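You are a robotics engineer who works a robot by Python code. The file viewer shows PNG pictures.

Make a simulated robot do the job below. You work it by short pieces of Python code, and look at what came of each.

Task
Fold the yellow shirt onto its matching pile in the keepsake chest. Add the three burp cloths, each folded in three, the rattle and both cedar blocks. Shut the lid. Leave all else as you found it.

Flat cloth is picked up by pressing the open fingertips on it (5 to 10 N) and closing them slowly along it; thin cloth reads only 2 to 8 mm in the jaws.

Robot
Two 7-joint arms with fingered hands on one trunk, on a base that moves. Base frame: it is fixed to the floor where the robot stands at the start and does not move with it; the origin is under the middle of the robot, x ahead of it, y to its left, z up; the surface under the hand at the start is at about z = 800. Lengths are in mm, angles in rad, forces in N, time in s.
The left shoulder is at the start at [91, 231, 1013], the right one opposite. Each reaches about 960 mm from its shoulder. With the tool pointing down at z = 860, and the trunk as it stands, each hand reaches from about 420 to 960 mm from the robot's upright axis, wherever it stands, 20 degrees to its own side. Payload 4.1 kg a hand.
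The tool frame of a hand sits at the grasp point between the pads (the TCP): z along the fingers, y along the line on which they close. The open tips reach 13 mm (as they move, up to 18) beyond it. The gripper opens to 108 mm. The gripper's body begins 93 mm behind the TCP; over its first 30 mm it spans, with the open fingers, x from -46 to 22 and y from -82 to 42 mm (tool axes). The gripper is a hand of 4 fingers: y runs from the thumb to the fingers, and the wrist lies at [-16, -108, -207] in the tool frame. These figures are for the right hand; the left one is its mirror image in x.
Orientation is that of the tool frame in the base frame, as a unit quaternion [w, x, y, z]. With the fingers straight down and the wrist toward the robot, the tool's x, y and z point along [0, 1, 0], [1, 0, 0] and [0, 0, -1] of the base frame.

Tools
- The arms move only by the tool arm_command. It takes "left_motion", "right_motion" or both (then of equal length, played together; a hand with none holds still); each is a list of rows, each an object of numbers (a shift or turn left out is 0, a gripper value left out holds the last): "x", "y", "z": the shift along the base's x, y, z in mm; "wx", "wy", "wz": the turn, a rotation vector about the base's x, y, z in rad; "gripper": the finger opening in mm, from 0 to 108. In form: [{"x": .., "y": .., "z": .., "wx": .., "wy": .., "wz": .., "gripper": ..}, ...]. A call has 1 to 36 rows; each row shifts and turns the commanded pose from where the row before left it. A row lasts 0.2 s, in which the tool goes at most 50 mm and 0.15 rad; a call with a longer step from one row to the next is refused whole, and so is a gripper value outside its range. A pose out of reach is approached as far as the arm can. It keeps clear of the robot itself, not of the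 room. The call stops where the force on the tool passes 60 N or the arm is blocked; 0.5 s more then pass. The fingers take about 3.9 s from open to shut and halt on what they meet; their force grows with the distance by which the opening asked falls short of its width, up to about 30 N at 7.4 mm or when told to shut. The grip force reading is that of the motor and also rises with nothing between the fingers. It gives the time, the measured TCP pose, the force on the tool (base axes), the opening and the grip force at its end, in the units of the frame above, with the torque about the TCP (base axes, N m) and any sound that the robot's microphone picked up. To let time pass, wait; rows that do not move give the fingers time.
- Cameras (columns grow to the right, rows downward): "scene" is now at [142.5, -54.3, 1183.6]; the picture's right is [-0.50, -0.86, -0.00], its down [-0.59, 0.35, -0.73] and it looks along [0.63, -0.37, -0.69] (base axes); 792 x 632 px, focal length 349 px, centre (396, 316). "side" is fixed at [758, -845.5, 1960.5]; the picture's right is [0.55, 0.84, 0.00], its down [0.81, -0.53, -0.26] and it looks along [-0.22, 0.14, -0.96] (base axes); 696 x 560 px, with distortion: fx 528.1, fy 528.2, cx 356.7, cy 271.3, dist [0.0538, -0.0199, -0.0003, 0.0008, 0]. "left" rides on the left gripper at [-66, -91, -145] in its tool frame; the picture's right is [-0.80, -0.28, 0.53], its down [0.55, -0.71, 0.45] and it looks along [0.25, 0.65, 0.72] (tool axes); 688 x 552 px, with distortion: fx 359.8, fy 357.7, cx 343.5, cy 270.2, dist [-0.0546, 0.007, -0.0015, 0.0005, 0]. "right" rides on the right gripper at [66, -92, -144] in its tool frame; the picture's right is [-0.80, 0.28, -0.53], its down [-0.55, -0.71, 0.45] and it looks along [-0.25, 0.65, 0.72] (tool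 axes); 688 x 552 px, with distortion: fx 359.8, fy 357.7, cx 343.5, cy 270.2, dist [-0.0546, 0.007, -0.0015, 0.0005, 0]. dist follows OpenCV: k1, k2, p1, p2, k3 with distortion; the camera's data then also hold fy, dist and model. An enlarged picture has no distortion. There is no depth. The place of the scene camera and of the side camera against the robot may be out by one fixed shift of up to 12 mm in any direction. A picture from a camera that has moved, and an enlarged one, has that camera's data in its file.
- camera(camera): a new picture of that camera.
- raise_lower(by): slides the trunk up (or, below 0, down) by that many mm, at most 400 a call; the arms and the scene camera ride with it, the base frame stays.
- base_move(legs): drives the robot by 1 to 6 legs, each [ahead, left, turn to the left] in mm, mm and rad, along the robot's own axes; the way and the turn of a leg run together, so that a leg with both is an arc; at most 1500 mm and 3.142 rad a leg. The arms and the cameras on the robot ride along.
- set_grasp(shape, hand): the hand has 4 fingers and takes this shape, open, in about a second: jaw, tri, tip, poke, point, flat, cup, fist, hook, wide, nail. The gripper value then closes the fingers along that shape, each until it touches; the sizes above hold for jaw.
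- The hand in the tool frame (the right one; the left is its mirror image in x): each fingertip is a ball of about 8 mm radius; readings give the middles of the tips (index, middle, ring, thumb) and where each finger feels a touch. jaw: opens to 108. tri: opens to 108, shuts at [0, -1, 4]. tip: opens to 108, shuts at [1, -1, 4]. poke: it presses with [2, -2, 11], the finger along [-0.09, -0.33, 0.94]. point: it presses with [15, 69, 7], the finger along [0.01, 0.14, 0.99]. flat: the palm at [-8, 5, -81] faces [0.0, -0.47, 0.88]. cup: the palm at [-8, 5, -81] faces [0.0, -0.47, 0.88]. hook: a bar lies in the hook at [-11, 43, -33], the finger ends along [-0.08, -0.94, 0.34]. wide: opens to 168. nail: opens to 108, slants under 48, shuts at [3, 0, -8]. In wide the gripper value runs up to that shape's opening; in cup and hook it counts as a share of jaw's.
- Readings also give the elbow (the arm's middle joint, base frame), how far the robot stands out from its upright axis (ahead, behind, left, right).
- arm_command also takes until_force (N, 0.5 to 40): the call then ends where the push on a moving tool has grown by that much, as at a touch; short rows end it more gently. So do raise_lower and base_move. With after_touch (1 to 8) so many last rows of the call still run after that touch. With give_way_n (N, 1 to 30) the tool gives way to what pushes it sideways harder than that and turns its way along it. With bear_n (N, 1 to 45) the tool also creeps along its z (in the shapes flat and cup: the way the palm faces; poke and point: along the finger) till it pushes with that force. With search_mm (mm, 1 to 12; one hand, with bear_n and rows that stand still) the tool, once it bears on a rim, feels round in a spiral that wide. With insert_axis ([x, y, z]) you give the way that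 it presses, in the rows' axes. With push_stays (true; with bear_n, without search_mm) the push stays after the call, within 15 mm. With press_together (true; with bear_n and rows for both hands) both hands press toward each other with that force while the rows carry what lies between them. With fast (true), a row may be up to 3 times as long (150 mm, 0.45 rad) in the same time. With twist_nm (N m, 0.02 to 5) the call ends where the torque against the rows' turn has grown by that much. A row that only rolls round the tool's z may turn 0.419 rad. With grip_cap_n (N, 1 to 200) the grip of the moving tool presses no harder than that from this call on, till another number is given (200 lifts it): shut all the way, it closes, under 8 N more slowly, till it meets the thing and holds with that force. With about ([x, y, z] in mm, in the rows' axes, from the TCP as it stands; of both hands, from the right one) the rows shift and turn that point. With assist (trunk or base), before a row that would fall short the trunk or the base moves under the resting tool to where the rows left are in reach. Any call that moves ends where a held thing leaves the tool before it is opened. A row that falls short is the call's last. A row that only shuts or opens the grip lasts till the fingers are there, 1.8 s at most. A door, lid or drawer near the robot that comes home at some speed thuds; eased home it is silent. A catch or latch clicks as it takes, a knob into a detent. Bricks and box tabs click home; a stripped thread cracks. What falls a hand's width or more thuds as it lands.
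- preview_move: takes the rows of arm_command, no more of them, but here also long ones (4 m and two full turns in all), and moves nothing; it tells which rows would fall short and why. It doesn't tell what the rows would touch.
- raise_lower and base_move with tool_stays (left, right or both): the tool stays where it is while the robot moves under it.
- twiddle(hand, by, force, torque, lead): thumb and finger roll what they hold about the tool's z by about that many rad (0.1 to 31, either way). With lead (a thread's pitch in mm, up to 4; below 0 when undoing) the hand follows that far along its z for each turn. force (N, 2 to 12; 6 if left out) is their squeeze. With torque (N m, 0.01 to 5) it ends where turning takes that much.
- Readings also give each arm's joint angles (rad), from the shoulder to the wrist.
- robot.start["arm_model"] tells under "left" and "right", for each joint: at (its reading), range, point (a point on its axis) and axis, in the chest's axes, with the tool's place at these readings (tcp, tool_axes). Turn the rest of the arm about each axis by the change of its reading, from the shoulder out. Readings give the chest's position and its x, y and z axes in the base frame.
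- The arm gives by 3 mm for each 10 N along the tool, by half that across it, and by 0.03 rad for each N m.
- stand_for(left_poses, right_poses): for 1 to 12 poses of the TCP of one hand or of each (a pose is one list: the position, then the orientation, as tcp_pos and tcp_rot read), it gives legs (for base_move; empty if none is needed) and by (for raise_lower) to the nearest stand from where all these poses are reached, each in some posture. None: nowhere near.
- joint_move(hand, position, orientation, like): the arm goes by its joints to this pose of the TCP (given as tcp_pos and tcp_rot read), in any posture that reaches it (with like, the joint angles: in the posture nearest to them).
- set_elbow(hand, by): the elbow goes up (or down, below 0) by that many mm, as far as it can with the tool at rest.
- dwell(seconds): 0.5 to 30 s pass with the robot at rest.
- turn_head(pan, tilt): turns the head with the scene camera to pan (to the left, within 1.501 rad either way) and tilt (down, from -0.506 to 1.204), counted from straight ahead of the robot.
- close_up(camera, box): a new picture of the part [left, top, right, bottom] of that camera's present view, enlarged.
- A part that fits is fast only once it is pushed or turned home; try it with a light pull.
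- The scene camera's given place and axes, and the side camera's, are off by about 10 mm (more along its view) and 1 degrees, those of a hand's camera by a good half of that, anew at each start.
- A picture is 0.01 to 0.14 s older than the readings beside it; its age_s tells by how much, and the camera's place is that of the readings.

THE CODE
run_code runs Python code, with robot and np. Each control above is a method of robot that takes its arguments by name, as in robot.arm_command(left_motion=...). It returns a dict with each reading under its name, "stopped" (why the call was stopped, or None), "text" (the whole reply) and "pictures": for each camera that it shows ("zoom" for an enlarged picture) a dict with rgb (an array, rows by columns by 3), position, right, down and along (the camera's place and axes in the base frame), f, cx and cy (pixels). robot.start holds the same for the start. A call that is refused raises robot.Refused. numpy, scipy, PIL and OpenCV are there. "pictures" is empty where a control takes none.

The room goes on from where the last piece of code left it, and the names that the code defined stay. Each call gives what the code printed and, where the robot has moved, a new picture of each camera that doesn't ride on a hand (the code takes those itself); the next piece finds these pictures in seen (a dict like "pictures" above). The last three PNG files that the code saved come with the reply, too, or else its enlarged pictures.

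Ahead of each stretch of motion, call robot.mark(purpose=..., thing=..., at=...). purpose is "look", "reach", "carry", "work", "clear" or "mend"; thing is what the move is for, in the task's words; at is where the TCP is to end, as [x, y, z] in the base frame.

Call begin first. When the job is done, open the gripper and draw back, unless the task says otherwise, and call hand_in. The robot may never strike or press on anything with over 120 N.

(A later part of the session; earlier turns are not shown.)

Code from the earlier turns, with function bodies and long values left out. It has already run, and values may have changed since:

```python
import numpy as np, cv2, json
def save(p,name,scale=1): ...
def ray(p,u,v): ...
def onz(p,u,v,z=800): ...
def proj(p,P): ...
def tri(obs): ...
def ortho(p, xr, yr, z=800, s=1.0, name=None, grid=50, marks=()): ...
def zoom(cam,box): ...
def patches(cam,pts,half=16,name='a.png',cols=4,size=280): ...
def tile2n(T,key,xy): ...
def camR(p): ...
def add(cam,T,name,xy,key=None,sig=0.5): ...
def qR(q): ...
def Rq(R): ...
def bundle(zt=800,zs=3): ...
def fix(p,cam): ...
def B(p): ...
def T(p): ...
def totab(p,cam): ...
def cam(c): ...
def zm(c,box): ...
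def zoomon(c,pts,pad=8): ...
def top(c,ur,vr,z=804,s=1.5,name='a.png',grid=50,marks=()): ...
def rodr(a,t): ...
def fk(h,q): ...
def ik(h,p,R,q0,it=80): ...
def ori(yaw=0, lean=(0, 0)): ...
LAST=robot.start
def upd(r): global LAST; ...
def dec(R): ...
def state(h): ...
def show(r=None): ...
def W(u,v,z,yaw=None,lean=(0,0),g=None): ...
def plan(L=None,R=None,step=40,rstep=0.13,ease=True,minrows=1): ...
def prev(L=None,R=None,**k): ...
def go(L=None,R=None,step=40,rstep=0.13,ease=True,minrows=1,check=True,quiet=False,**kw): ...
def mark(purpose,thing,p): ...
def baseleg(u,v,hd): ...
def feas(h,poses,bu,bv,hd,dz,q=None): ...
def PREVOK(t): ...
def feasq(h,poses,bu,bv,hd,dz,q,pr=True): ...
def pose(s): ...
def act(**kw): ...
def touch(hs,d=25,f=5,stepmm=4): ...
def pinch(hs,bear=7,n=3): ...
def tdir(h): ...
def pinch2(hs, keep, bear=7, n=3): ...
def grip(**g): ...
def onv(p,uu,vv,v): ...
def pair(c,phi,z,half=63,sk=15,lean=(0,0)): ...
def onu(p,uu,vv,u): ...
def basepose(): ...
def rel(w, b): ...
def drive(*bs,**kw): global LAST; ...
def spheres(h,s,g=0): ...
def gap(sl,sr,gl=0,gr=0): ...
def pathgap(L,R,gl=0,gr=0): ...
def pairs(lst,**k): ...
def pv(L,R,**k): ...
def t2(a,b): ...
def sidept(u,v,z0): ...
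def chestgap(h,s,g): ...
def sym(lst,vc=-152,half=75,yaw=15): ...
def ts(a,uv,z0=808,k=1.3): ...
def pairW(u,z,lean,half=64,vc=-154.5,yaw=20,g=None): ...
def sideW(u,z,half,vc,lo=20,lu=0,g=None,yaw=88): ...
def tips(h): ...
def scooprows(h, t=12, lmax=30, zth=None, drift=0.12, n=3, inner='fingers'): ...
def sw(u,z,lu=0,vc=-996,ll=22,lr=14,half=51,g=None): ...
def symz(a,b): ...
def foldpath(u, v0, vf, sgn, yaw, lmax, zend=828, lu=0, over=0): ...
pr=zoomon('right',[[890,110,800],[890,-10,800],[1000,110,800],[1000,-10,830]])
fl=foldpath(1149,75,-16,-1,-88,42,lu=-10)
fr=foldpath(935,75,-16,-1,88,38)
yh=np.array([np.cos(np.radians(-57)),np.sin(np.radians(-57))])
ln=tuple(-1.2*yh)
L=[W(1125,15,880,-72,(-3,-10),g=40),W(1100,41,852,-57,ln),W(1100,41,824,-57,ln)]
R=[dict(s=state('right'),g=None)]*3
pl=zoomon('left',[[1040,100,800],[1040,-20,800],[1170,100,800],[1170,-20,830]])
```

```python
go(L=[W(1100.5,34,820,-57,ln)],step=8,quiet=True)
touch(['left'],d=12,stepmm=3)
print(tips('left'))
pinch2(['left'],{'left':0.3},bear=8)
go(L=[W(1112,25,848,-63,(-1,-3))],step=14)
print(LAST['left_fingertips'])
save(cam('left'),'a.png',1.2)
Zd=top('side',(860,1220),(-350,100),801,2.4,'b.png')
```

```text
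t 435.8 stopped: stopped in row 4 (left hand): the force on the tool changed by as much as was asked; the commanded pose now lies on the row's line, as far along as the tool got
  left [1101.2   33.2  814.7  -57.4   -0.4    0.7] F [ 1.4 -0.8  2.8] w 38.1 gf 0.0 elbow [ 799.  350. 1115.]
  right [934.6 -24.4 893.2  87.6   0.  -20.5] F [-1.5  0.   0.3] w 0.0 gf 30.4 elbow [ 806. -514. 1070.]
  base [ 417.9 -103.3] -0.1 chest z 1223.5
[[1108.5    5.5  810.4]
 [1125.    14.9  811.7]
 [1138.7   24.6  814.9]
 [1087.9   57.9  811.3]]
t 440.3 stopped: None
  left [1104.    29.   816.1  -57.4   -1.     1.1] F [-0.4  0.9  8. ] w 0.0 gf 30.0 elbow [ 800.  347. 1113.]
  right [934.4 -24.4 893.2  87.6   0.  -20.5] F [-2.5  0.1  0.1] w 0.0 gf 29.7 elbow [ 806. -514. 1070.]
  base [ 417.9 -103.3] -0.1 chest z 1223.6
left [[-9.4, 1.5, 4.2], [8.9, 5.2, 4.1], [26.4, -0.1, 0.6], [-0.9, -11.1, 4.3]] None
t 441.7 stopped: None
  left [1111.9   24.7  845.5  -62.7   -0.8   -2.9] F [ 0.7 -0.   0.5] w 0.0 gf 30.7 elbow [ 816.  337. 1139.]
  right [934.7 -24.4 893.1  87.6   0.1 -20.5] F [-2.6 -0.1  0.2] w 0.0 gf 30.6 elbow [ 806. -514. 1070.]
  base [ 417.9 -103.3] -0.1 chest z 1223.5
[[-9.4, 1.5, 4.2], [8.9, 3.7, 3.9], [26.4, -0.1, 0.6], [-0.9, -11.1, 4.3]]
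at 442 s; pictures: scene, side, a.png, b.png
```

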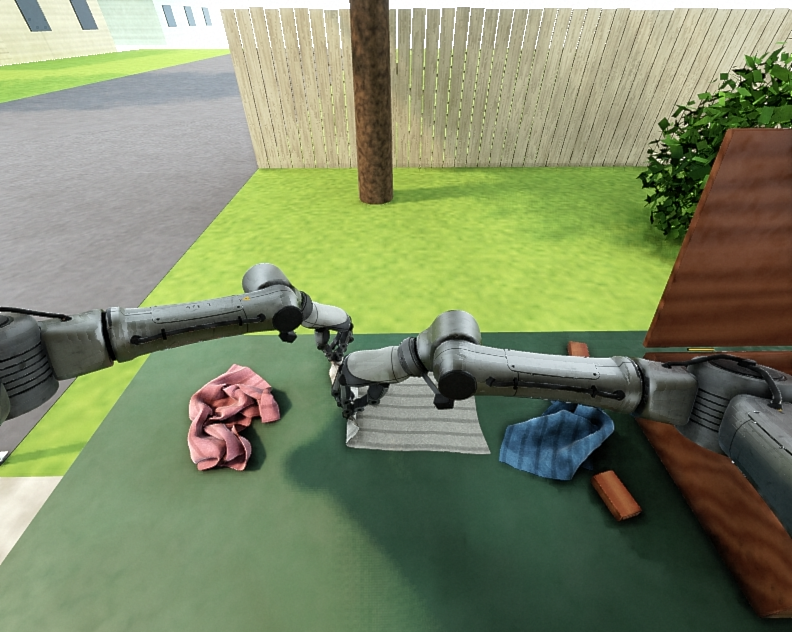

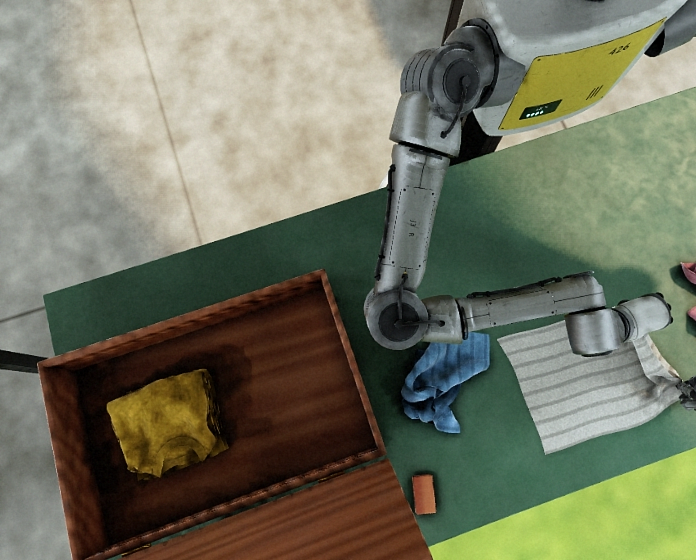

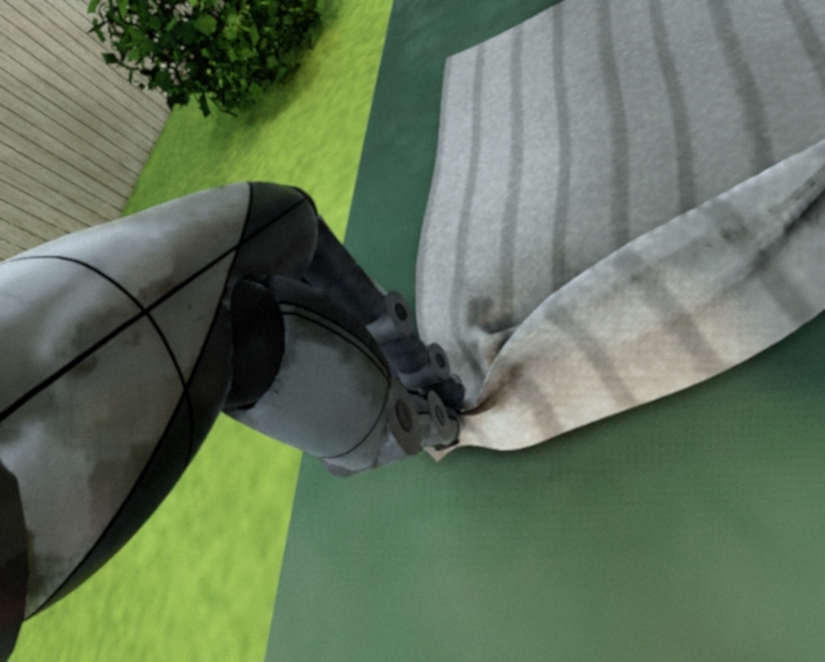

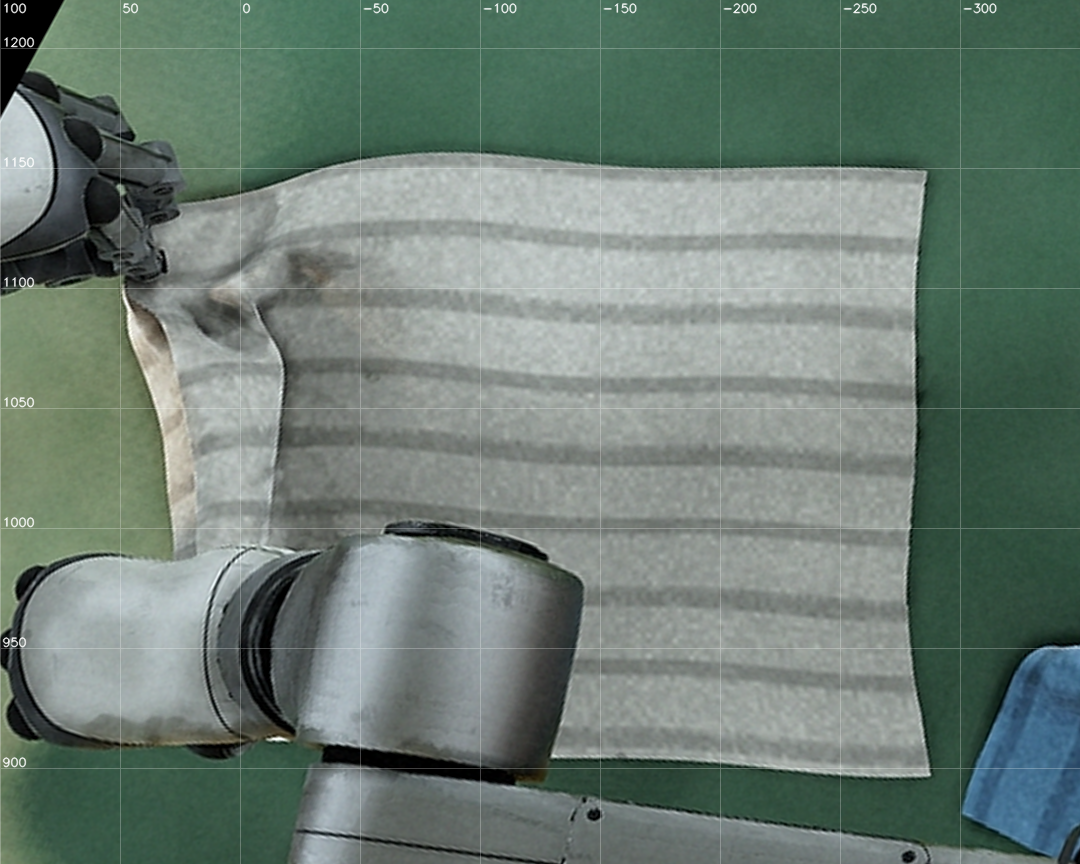

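```python
mark('work','white burp cloth first fold',[1137,-91,828])
L=[W(1128,12,872,-76,(-3,-10)),W(1138,-25,888,-88,(-6,-23))];R=[W(929,-24,896,88,(0,-21)),W(923,-27,899,88,(0,-22))]
print(pathgap(L,R),pv(L,R,step=20))
go(L=L,R=R,step=20)
print(LAST['left_fingertips'],LAST['right_fingertips'])
Zd=top('side',(860,1220),(-350,100),801,2.4,'a.png')
save(cam('right'),'b.png',1.2);save(cam('left'),'c.png',1.2)
```

```text
[(67, 20, 10), (81, 20, 11)] (6, 'every row is in reach')
t 443.4 stopped: None
  left [1137.2  -25.7  888.1  -88.2   -6.   -23.5] F [-0.9 -0.8 -0.9] w 0.0 gf 29.6 elbow [ 877.  226. 1189.]
  right [923.2 -27.4 898.7  88.1  -0.2 -22.1] F [2.6 1.3 0.2] w 0.0 gf 29.6 elbow [ 799. -522. 1066.]
  base [ 417.9 -103.3] -0.1 chest z 1223.5
[[-9.4, 1.5, 4.2], [8.9, 3.7, 3.9], [26.4, -0.1, 0.6], [-1.2, -9.6, 4.5]] [[8.4, 2.0, 4.8], [-8.7, 2.4, 6.2], [-28.3, -0.4, 0.6], [2.5, -6.0, 2.7]]
at 445 s; pictures: scene, side, a.png, b.png, c.png
```

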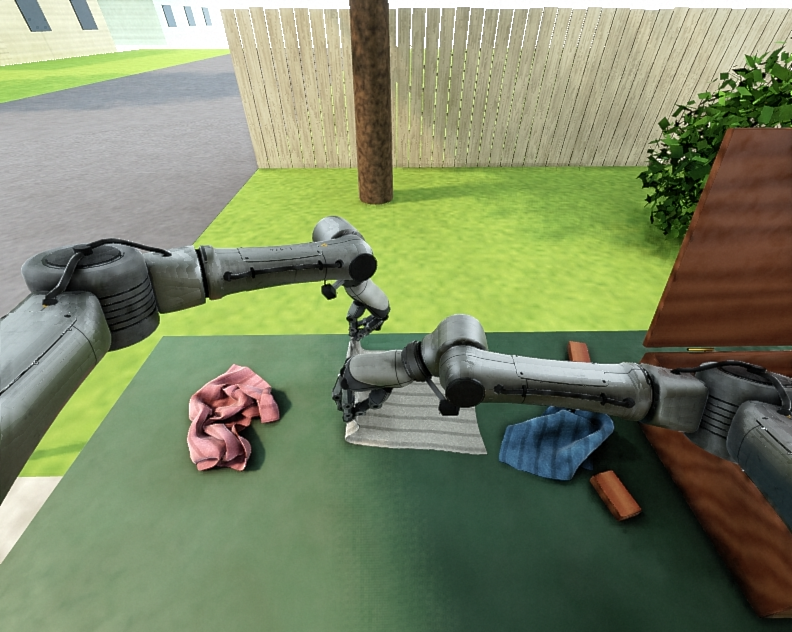

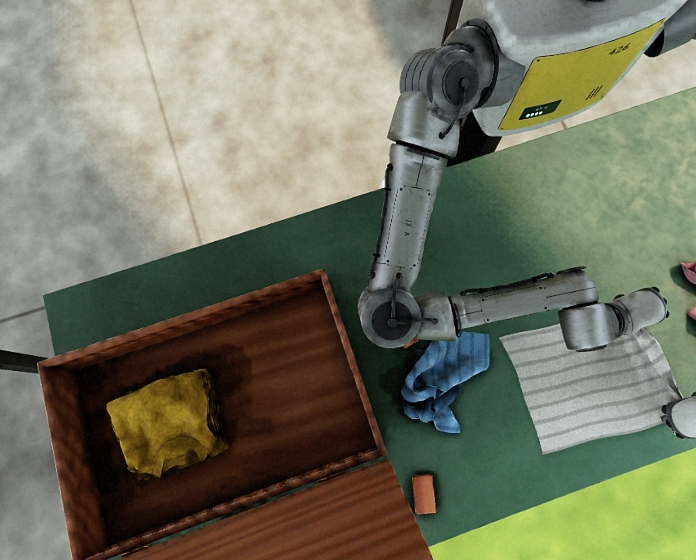

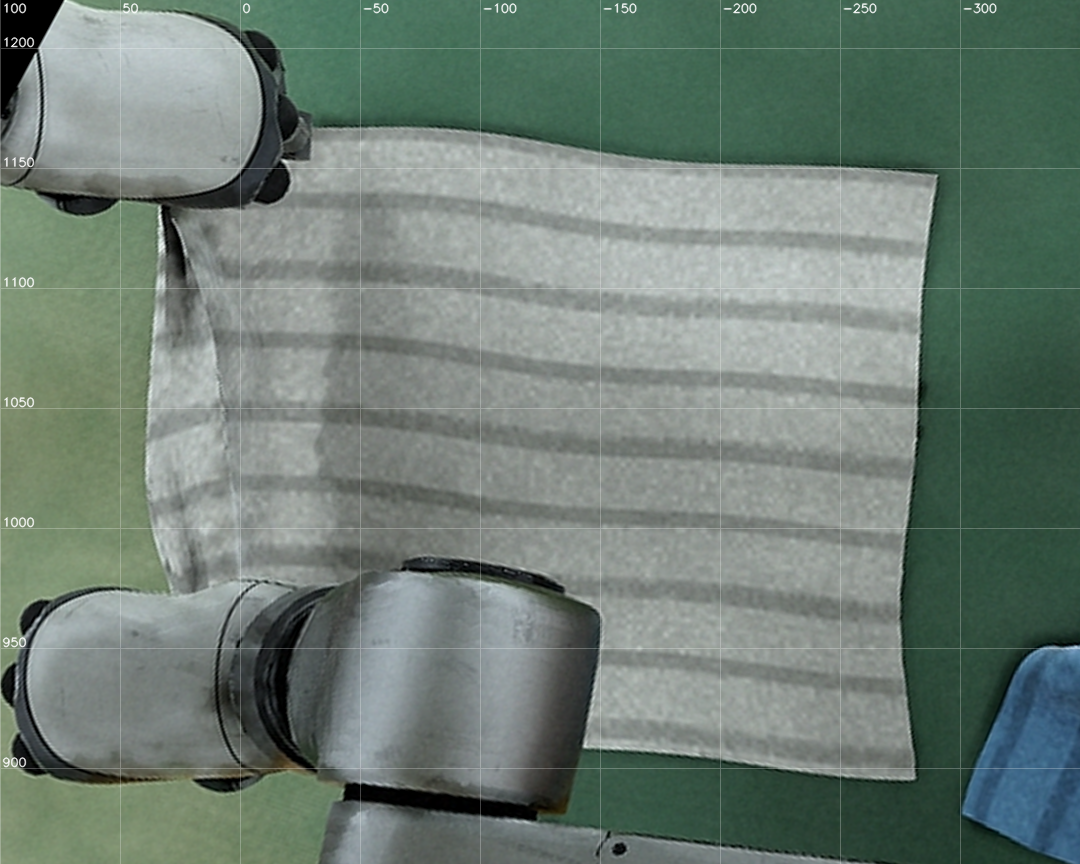

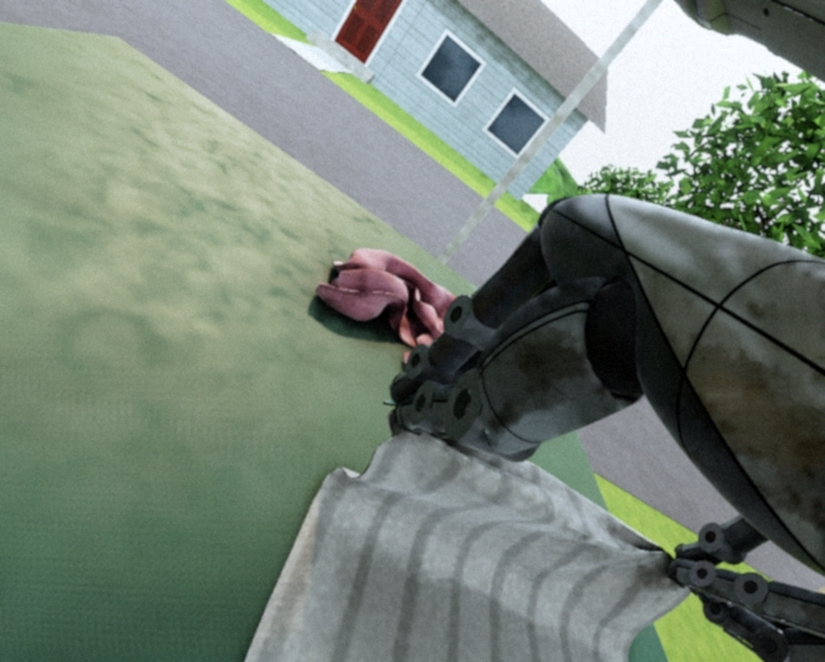

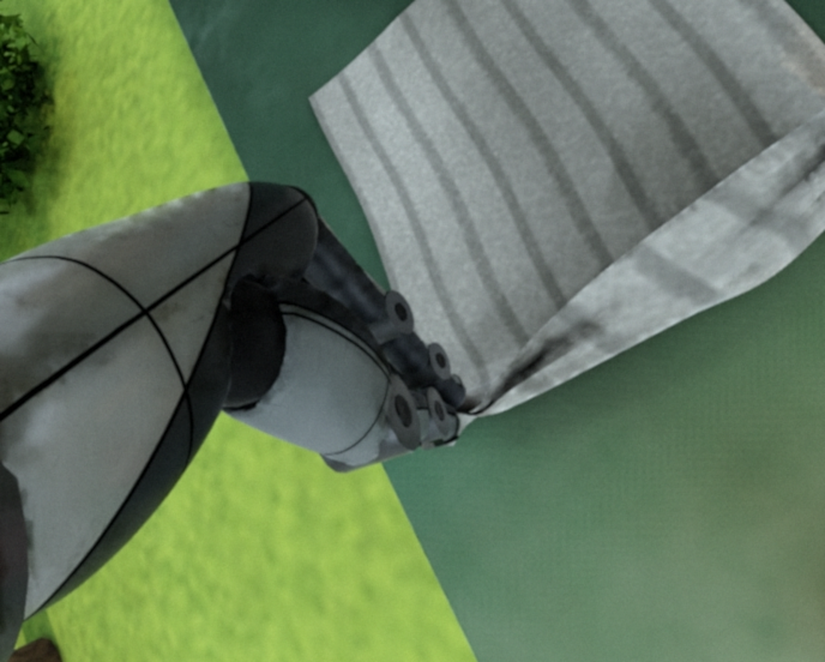

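```python
L=[W(1136,-66,868,-88,(-8,-34)),W(1135,-94,828,-88,(-10,-44))];R=[W(922,-78,874,88,(0,-32)),W(922,-107,828,88,(0,-39))]
print(pathgap(L,R),pv(L,R,step=20))
go(L=L,R=R,step=20)
Zd=top('side',(860,1220),(-350,100),803,2.4,'a.png')
Zs=top('scene',(860,1220),(-350,100),803,2.4,'b.png')
save(cam('left'),'c.png',1.2)
```

```text
[(81, 20, 11), (74, 20, 11)] (7, 'every row is in reach')
t 447.9 stopped: None
  left [1136.3  -94.7  827.4  -88.   -10.1  -43.6] F [ 0.4 -0.4 -2.1] w 0.0 gf 29.6 elbow [ 881.   83. 1159.]
  right [ 922.8 -106.6  828.2   87.7    0.1  -39. ] F [-0.8 -0.5  0.1] w 0.0 gf 30.4 elbow [ 704. -569.  996.]
  base [ 417.9 -103.3] -0.1 chest z 1223.8
at 450 s; pictures: scene, side, a.png, b.png, c.png
```

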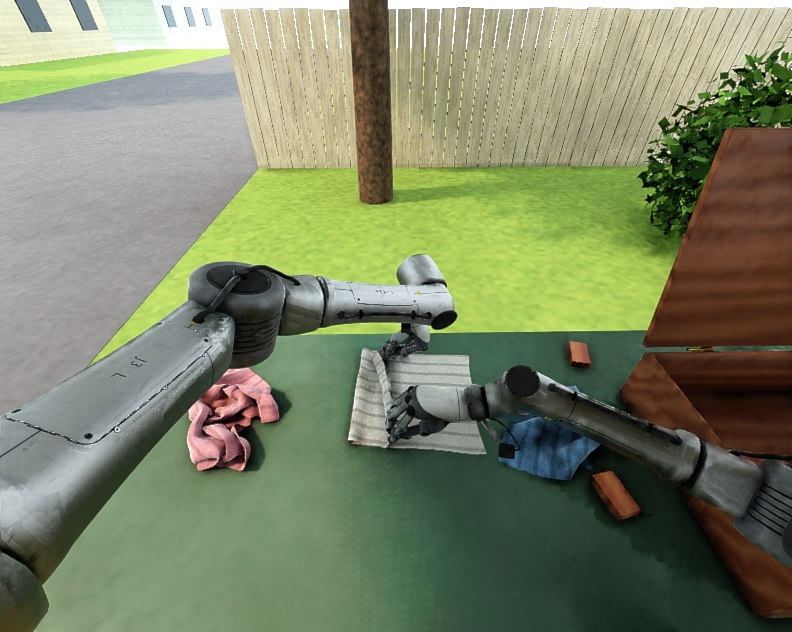

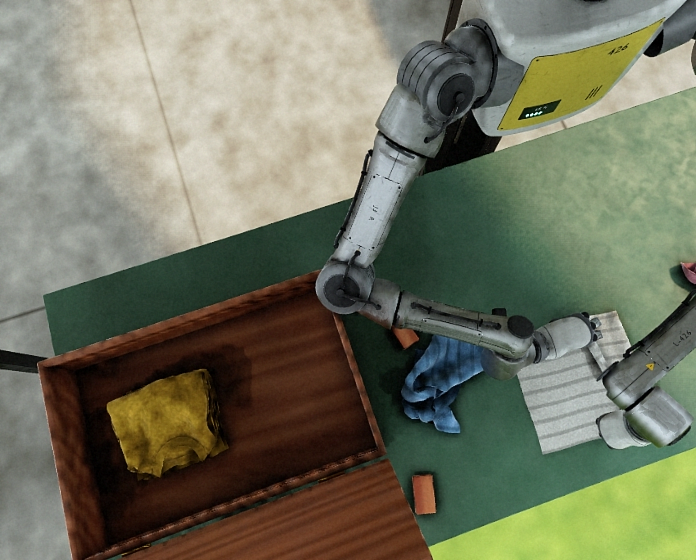

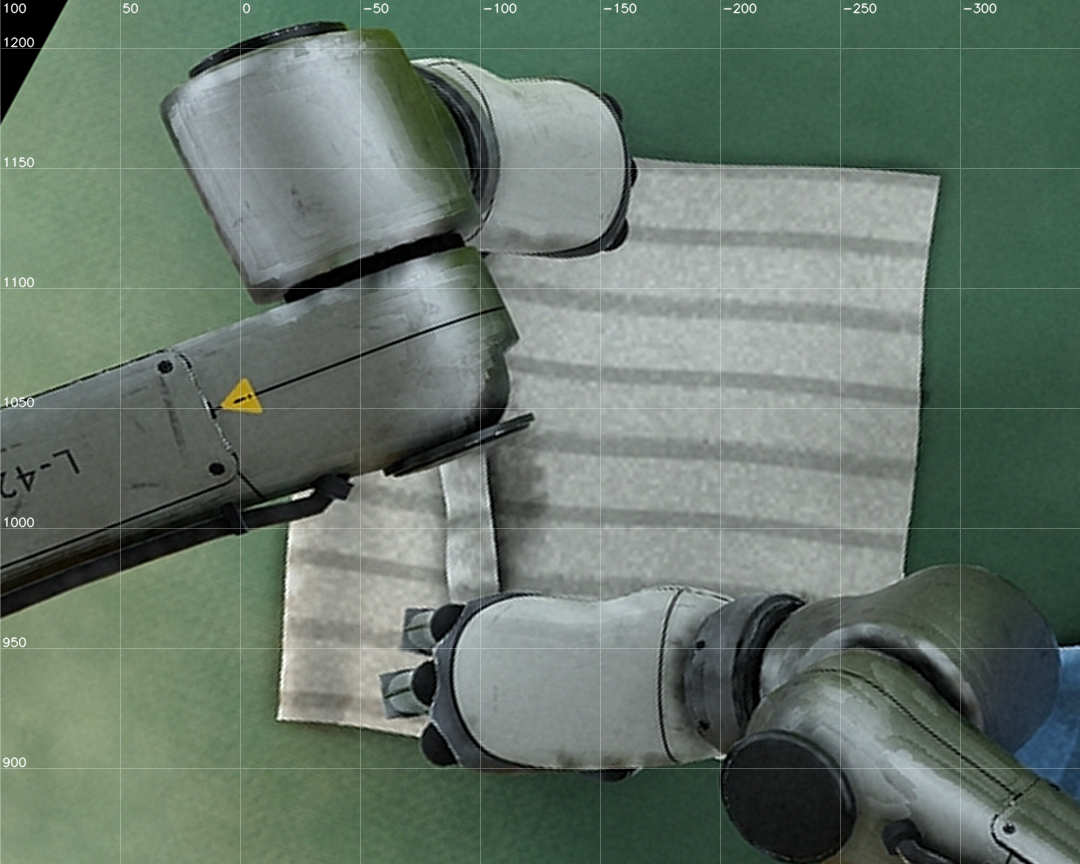

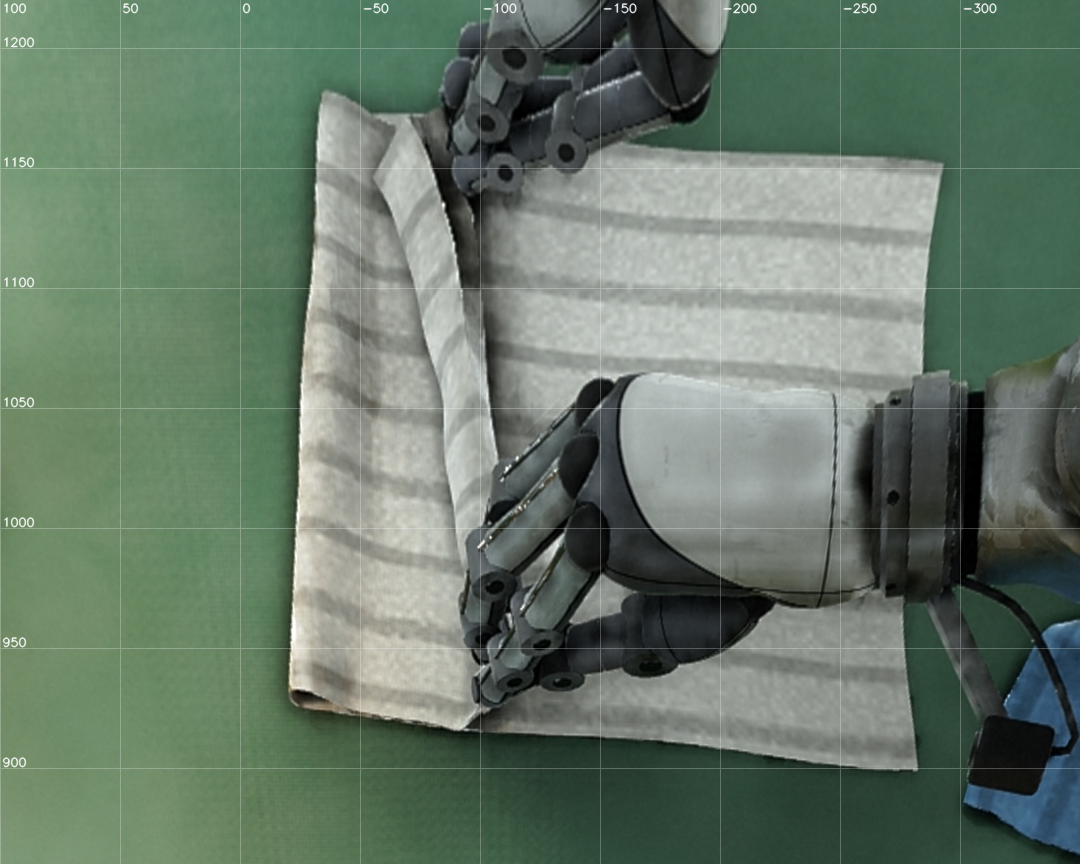

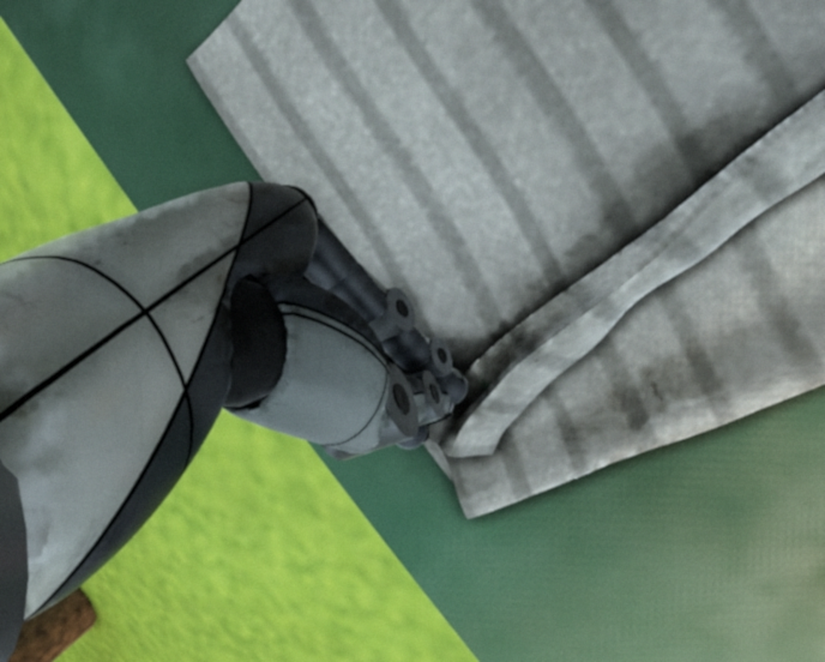

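```python
print(LAST['left_fingertips'],LAST['right_fingertips']);print(tips('left'),tips('right'))
pl=zoomon('left',[[1060,-20,800],[1060,-130,800],[1190,-20,800],[1190,-130,840]]);save(pl,'a.png',1.2)
Zs=zoomon('scene',[[1060,-20,800],[1060,-150,800],[1190,-20,800],[1190,-150,850]]);save(Zs,'b.png',1.2)
pr=zoomon('right',[[890,-20,800],[890,-150,800],[1150,-20,800],[1150,-150,840]]);save(pr,'c.png',1.2)
```

```text
[[-11.1, 3.6, 4.9], [10.2, -7.9, -1.4], [26.4, -0.1, 0.6], [-3.1, -0.2, 2.2]] [[8.4, 2.0, 4.8], [-8.7, 2.4, 6.2], [-28.3, -0.4, 0.6], [1.8, -5.2, 2.6]]
[[1126.6  -93.6  819.4]
 [1145.4  -90.3  835.6]
 [1162.4  -95.3  831.9]
 [1133.6  -93.   825.4]] [[ 914.4 -101.8  826. ]
 [ 931.5 -101.1  824.7]
 [ 951.  -107.4  826.7]
 [ 920.7 -109.   823. ]]
at 454 s; pictures: a.png, b.png, c.png
```

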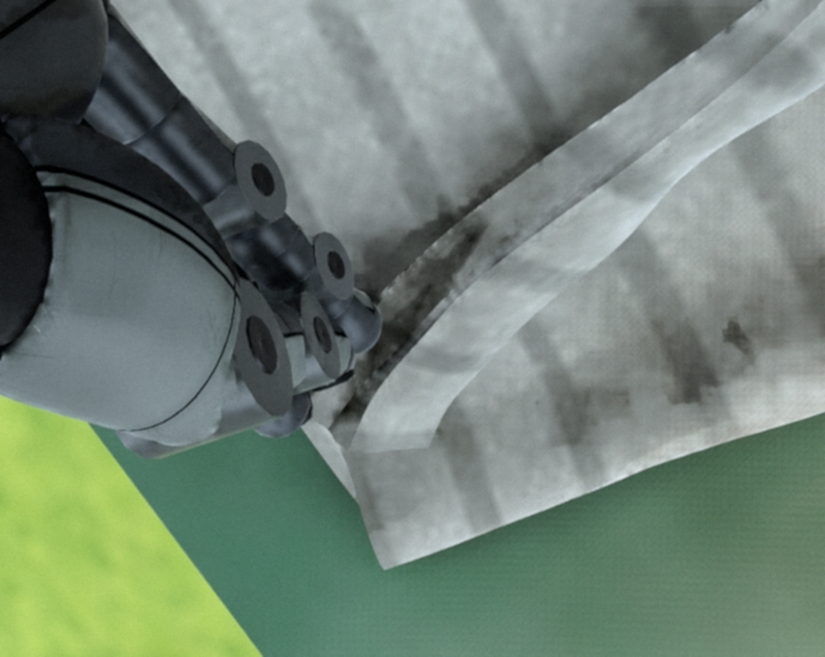

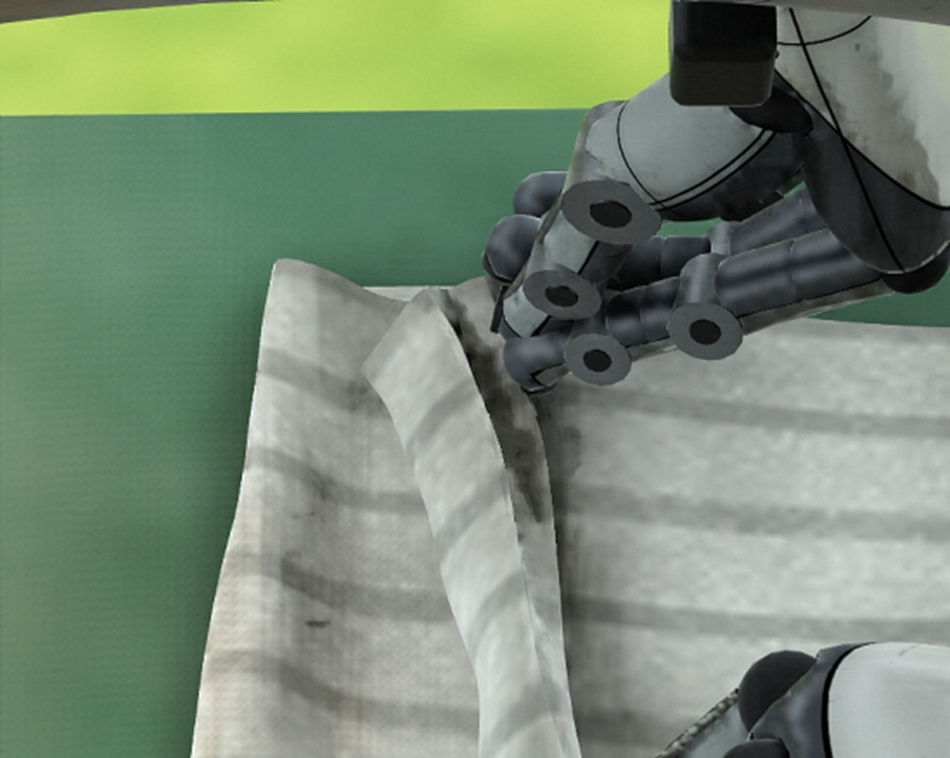

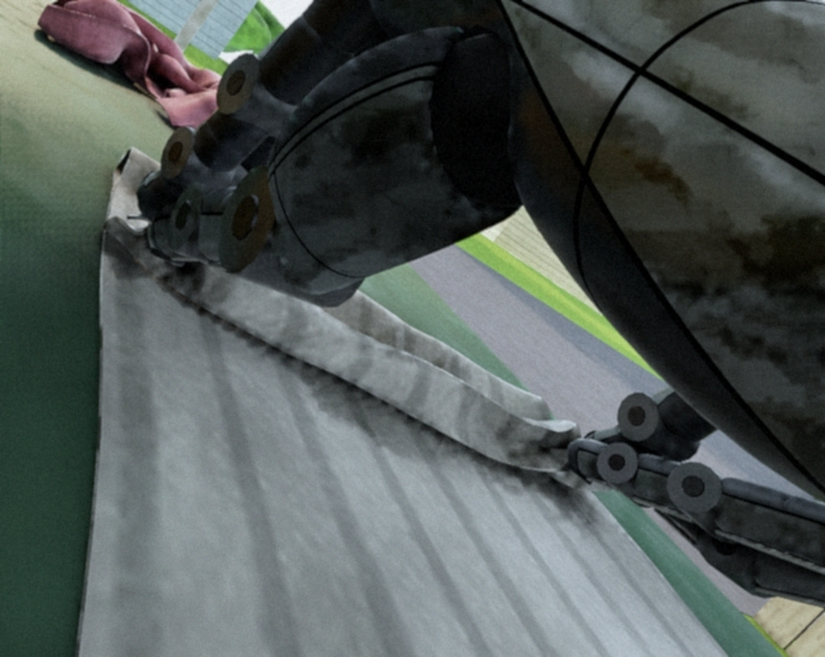

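```python
mark('mend','white burp cloth curled edge',[1128,-160,826])
def tipW(h,tip,yaw,lean,g,digit='thumb'):
    # waypoint that puts the centre of the thumb (or of the finger pair) at tip
    y=(g/2+8)*(-1 if digit=='thumb' else 1);Rm=ori(yaw,np.array(lean,float));p=np.array(tip,float)-Rm@np.array([0,y,3.5]);return W(*p,yaw,lean,g=g)
L=[W(1133,-95,858,-88,(-8,-22),g=44),tipW('left',(1130,-38,845),-88,(-4,12),44),tipW('left',(1130,-42,816),-88,(-4,20),44),tipW('left',(1128,-85,815),-88,(-6,20),44),tipW('left',(1126,-135,815),-88,(-8,20),44),tipW('left',(1122,-145,850),-88,(-8,16),44)]
R=[W(922,-108,829,88,(0,-37),g=24),W(922,-116,828,88,(0,-31)),W(922,-128,828,88,(0,-25)),W(922,-142,832,88,(0,-19)),W(922,-158,850,88,(0,-12)),W(920,-170,885,88,(0,-5))]
print([w['s'].round() for w in L]);print(pathgap(L,R,44,24),pv(L,R,step=20))
```

```text
[array([1133.,  -95.,  858.,  -88.,   -8.,  -22.]), array([1131.,  -67.,  855.,  -88.,   -4.,   12.]), array([1130.,  -69.,  830.,  -88.,   -4.,   20.]), array([1128., -112.,  829.,  -88.,   -6.,   20.]), array([1126., -162.,  829.,  -88.,   -8.,   20.]), array([1122., -173.,  862.,  -88.,   -8.,   16.])]
[(74, 20, 11), (116, 20, 11), (145, 2, 10), (135, 3, 11), (102, 20, 10), (92, 20, 10)] (17, 'every row is in reach')
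at 454 s; pictures: scene, side
```

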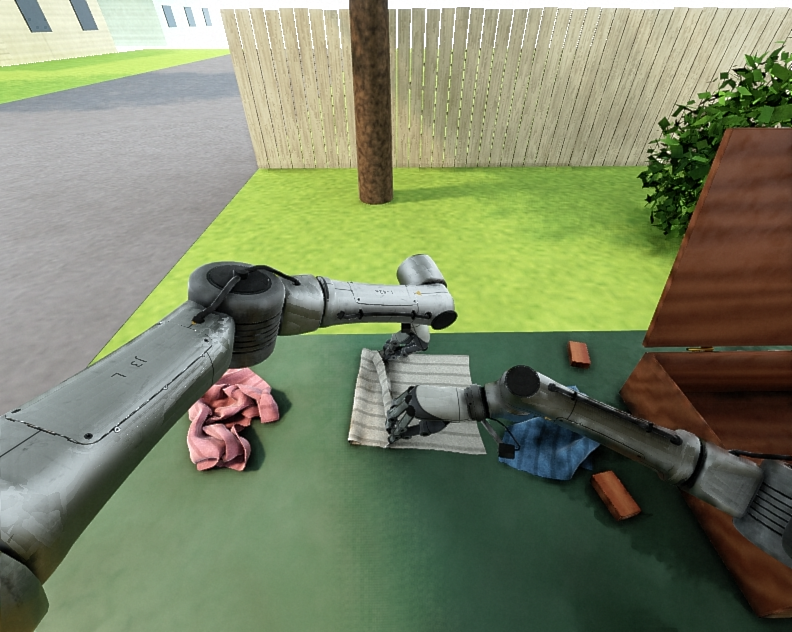

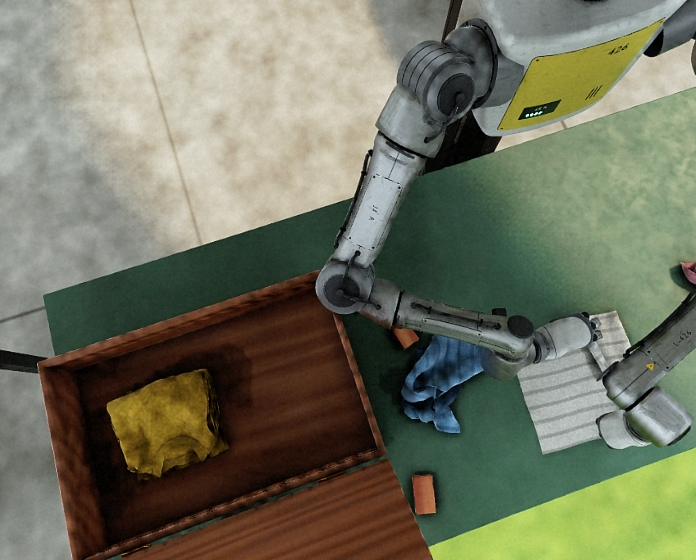

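```python
go(L=L,R=R,step=20)
Zd=top('side',(860,1220),(-350,100),803,2.4,'a.png')
Zs=top('scene',(860,1220),(-350,100),803,2.4,'b.png')
save(cam('left'),'c.png',1.2)
```

```text
t 460.2 stopped: None
  left [1121.5 -172.8  861.5  -88.1   -7.9   15.7] F [-0.1 -0.5  0.8] w 42.2 gf 0.1 elbow [ 856.  218. 1099.]
  right [ 919.7 -170.5  885.5   88.    -0.2   -5.1] F [-1.2  0.6 -1. ] w 24.6 gf 0.0 elbow [ 773. -599. 1144.]
  base [ 417.9 -103.3] -0.1 chest z 1223.0
at 460 s; pictures: scene, side, a.png, b.png, c.png
```

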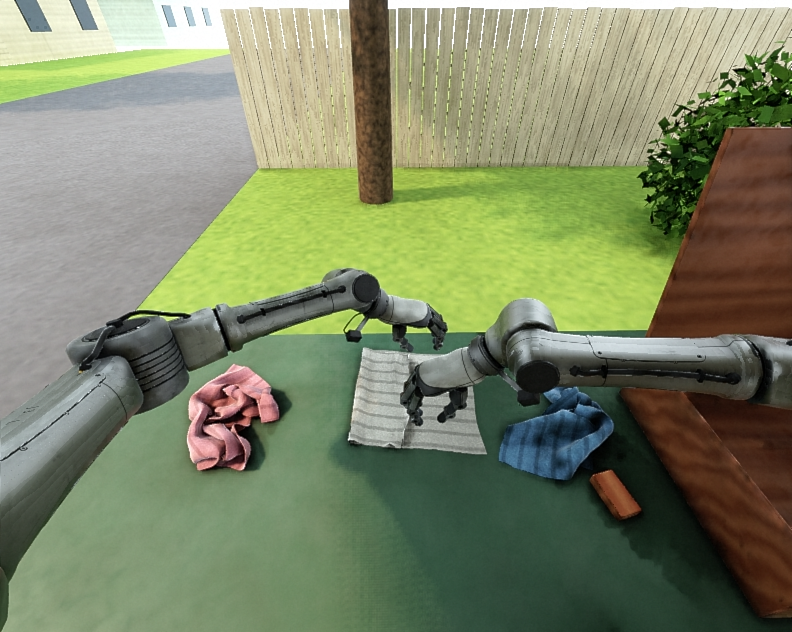

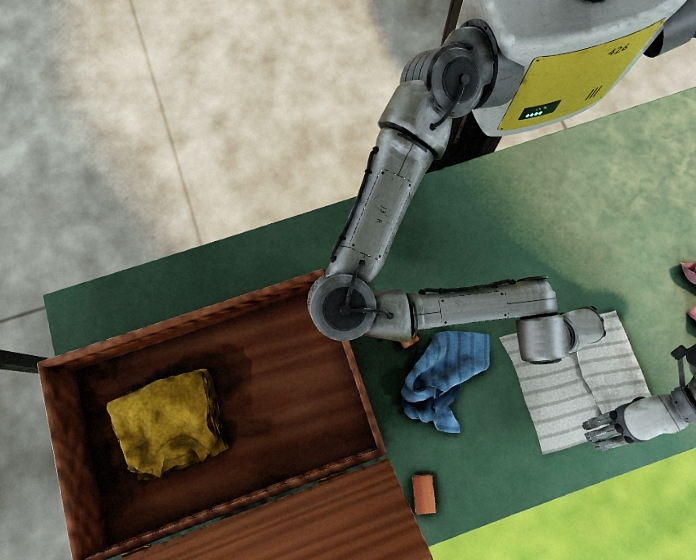

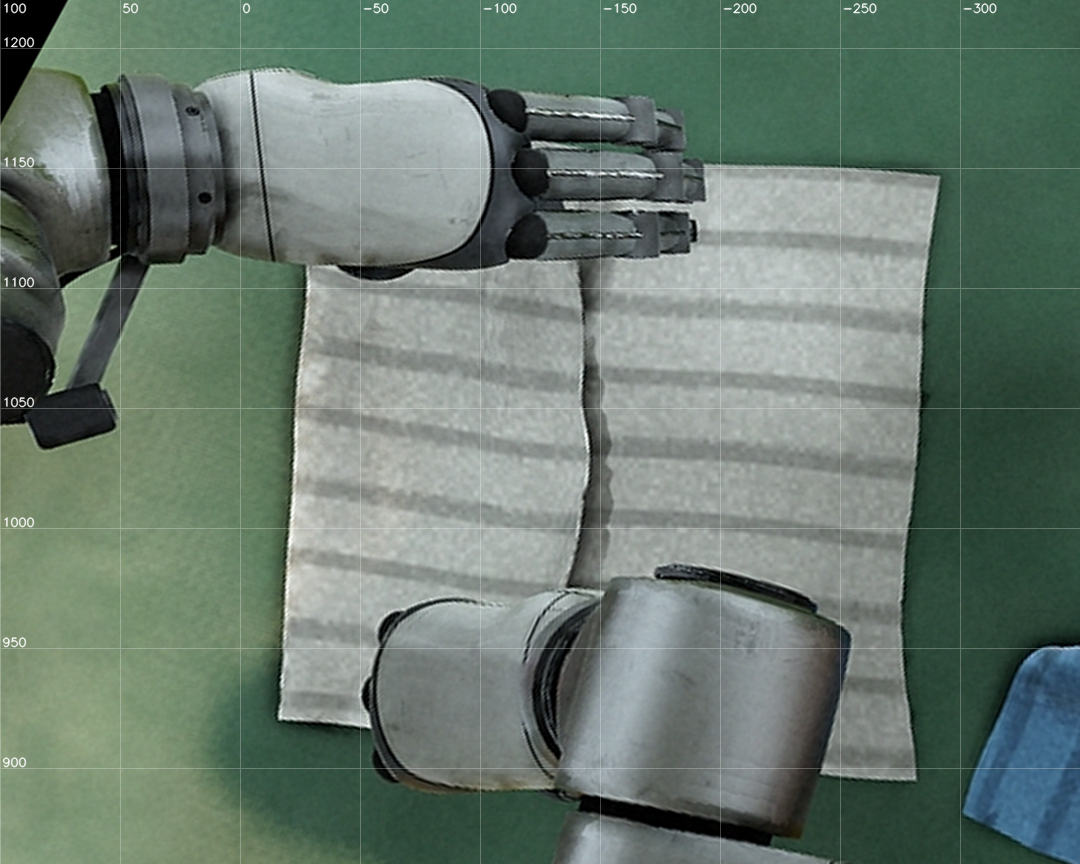

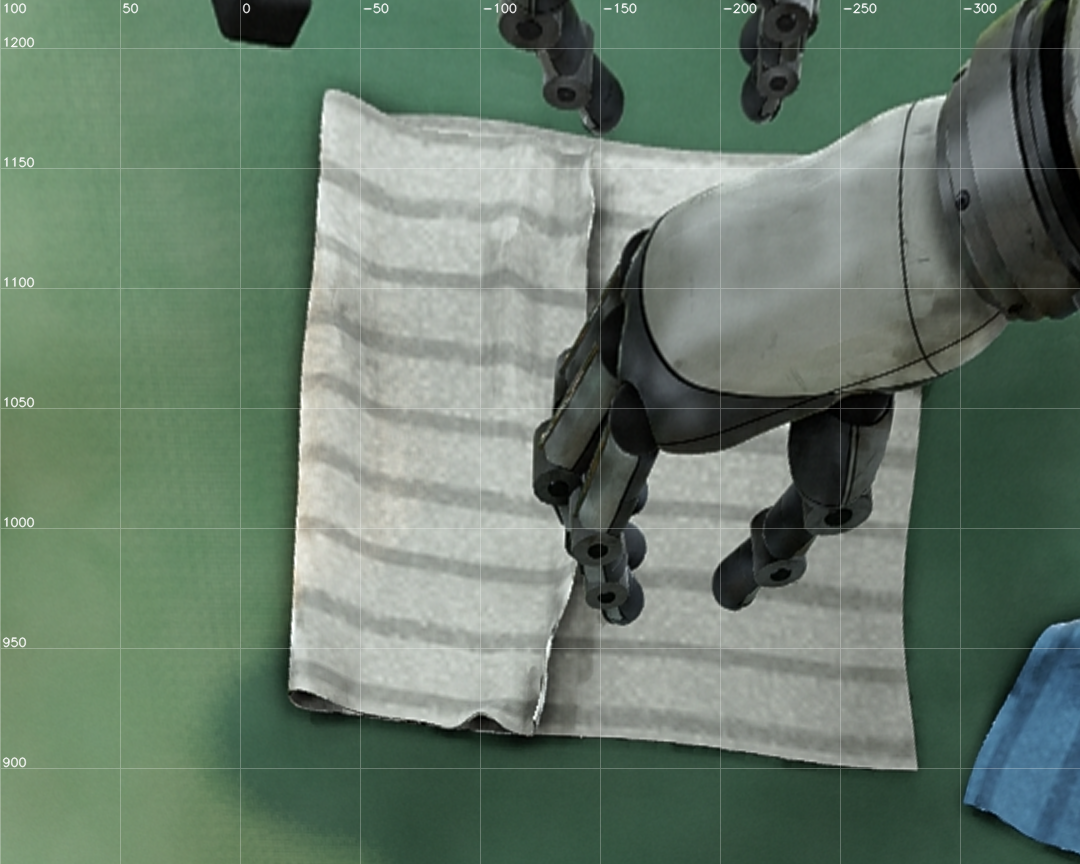

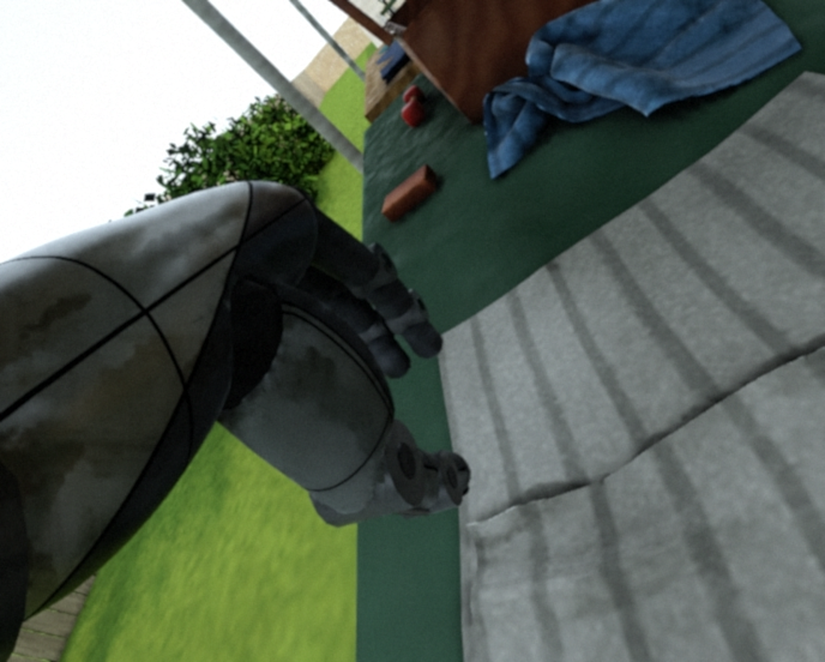

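```python
RAT1=zm('left',[305,45,385,135]);save(RAT1,'a.png',1.3)
RAT1b=zm('left',[280,0,440,200]);save(RAT1b,'b.png',1.3)
print(RAT1['position'])
```

```text
[1038.39539915  -54.15295413  967.51549355]
at 460 s; pictures: a.png, b.png
```

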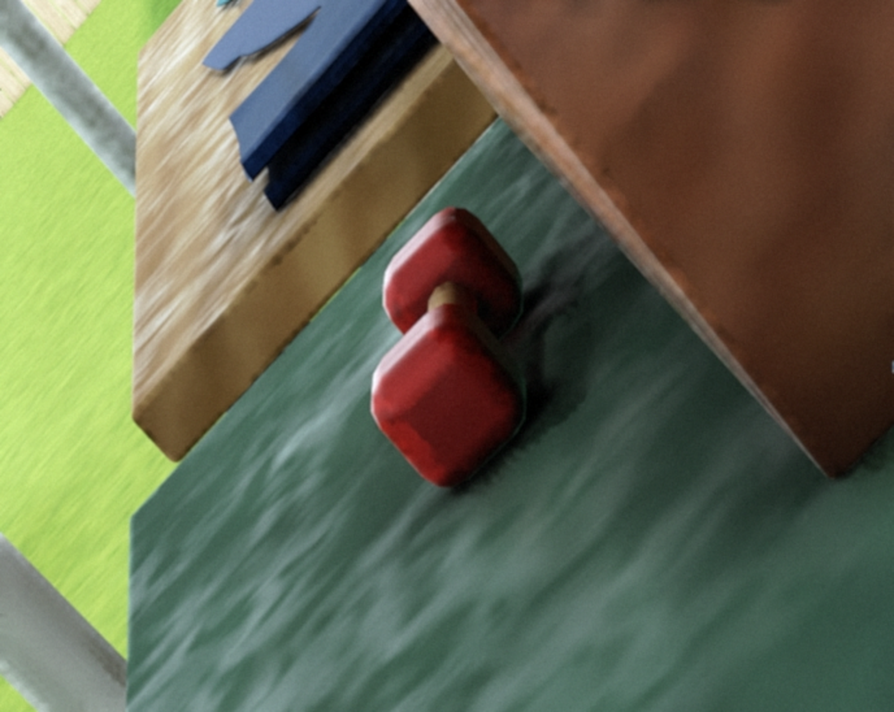

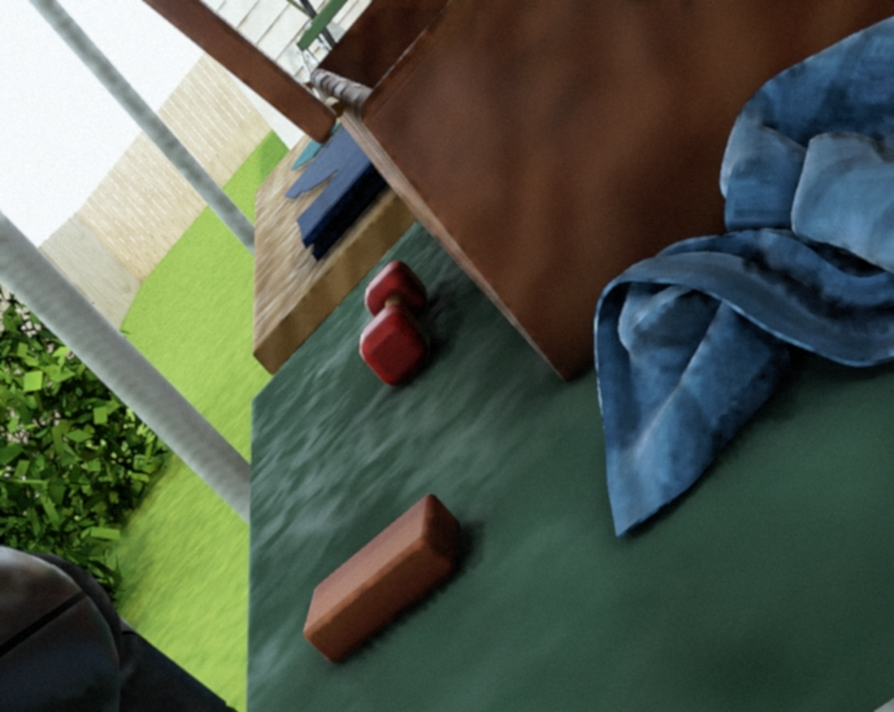

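```python
mark('reach','white burp cloth right edge',[1126,-259,815])
L=[W(1085,-100,900,-88,(-5,10),g=42),W(980,-90,905,-89,(-2,5)),W(920,-190,885,-91,(0,1)),W(914,-262,850,-91,(0,-0.8)),W(914,-262,822,-91,(0,-0.8))]
R=[W(935,-255,910,88,(0,-5),g=40),W(1030,-315,915,87,(0,-4)),W(1115,-290,885,87,(0,-2)),W(1126,-259,850,87,(0,-0.6)),W(1126,-259,822,87,(0,-0.6))]
print(pathgap(L,R,42,40),pv(L,R,step=40),[chestgap('right',w['s'],40) for w in R])
go(L=L,R=R,step=40)
print(tips('left'),tips('right'))
pl=zoomon('left',[[870,-200,800],[870,-320,800],[980,-200,800],[980,-320,830]]);ortho(pl,(860,1000),(-330,-190),801,5,'a.png',20,[tuple(t[:2]) for t in tips('left')])
pr=zoomon('right',[[1060,-200,800],[1060,-320,800],[1180,-200,800],[1180,-320,830]]);ortho(pr,(1040,1180),(-330,-190),801,5,'b.png',20,[tuple(t[:2]) for t in tips('right')])
```

```text
[(90, 20, 10), (91, 2, 10), (98, 10, 2), (101, 11, 20), (101, 11, 20)] (12, 'every row is in reach') [(199, 15), (112, 15), (142, 15), (181, 15), (182, 15)]
t 463.7 stopped: None
  left [ 914.3 -260.   822.1  -91.    -0.1   -0.9] F [ 0.4 -1.1  1.1] w 41.1 gf 0.2 elbow [ 857.  178. 1083.]
  right [1126.3 -258.5  821.1   87.1    0.3   -0.4] F [-2.2 -0.3  0.9] w 39.2 gf 0.0 elbow [ 833. -507. 1126.]
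  base [ 417.9 -103.4] -0.1 chest z 1223.4
[[ 904.7 -288.4  817. ]
 [ 924.3 -289.8  818.4]
 [ 941.  -289.4  821.4]
 [ 916.5 -230.9  819.2]] [[1119.1 -230.   816.2]
 [1137.3 -232.   816.9]
 [1155.9 -231.1  821.8]
 [1127.2 -286.7  818.9]]
at 464 s; pictures: scene, side, a.png, b.png
```

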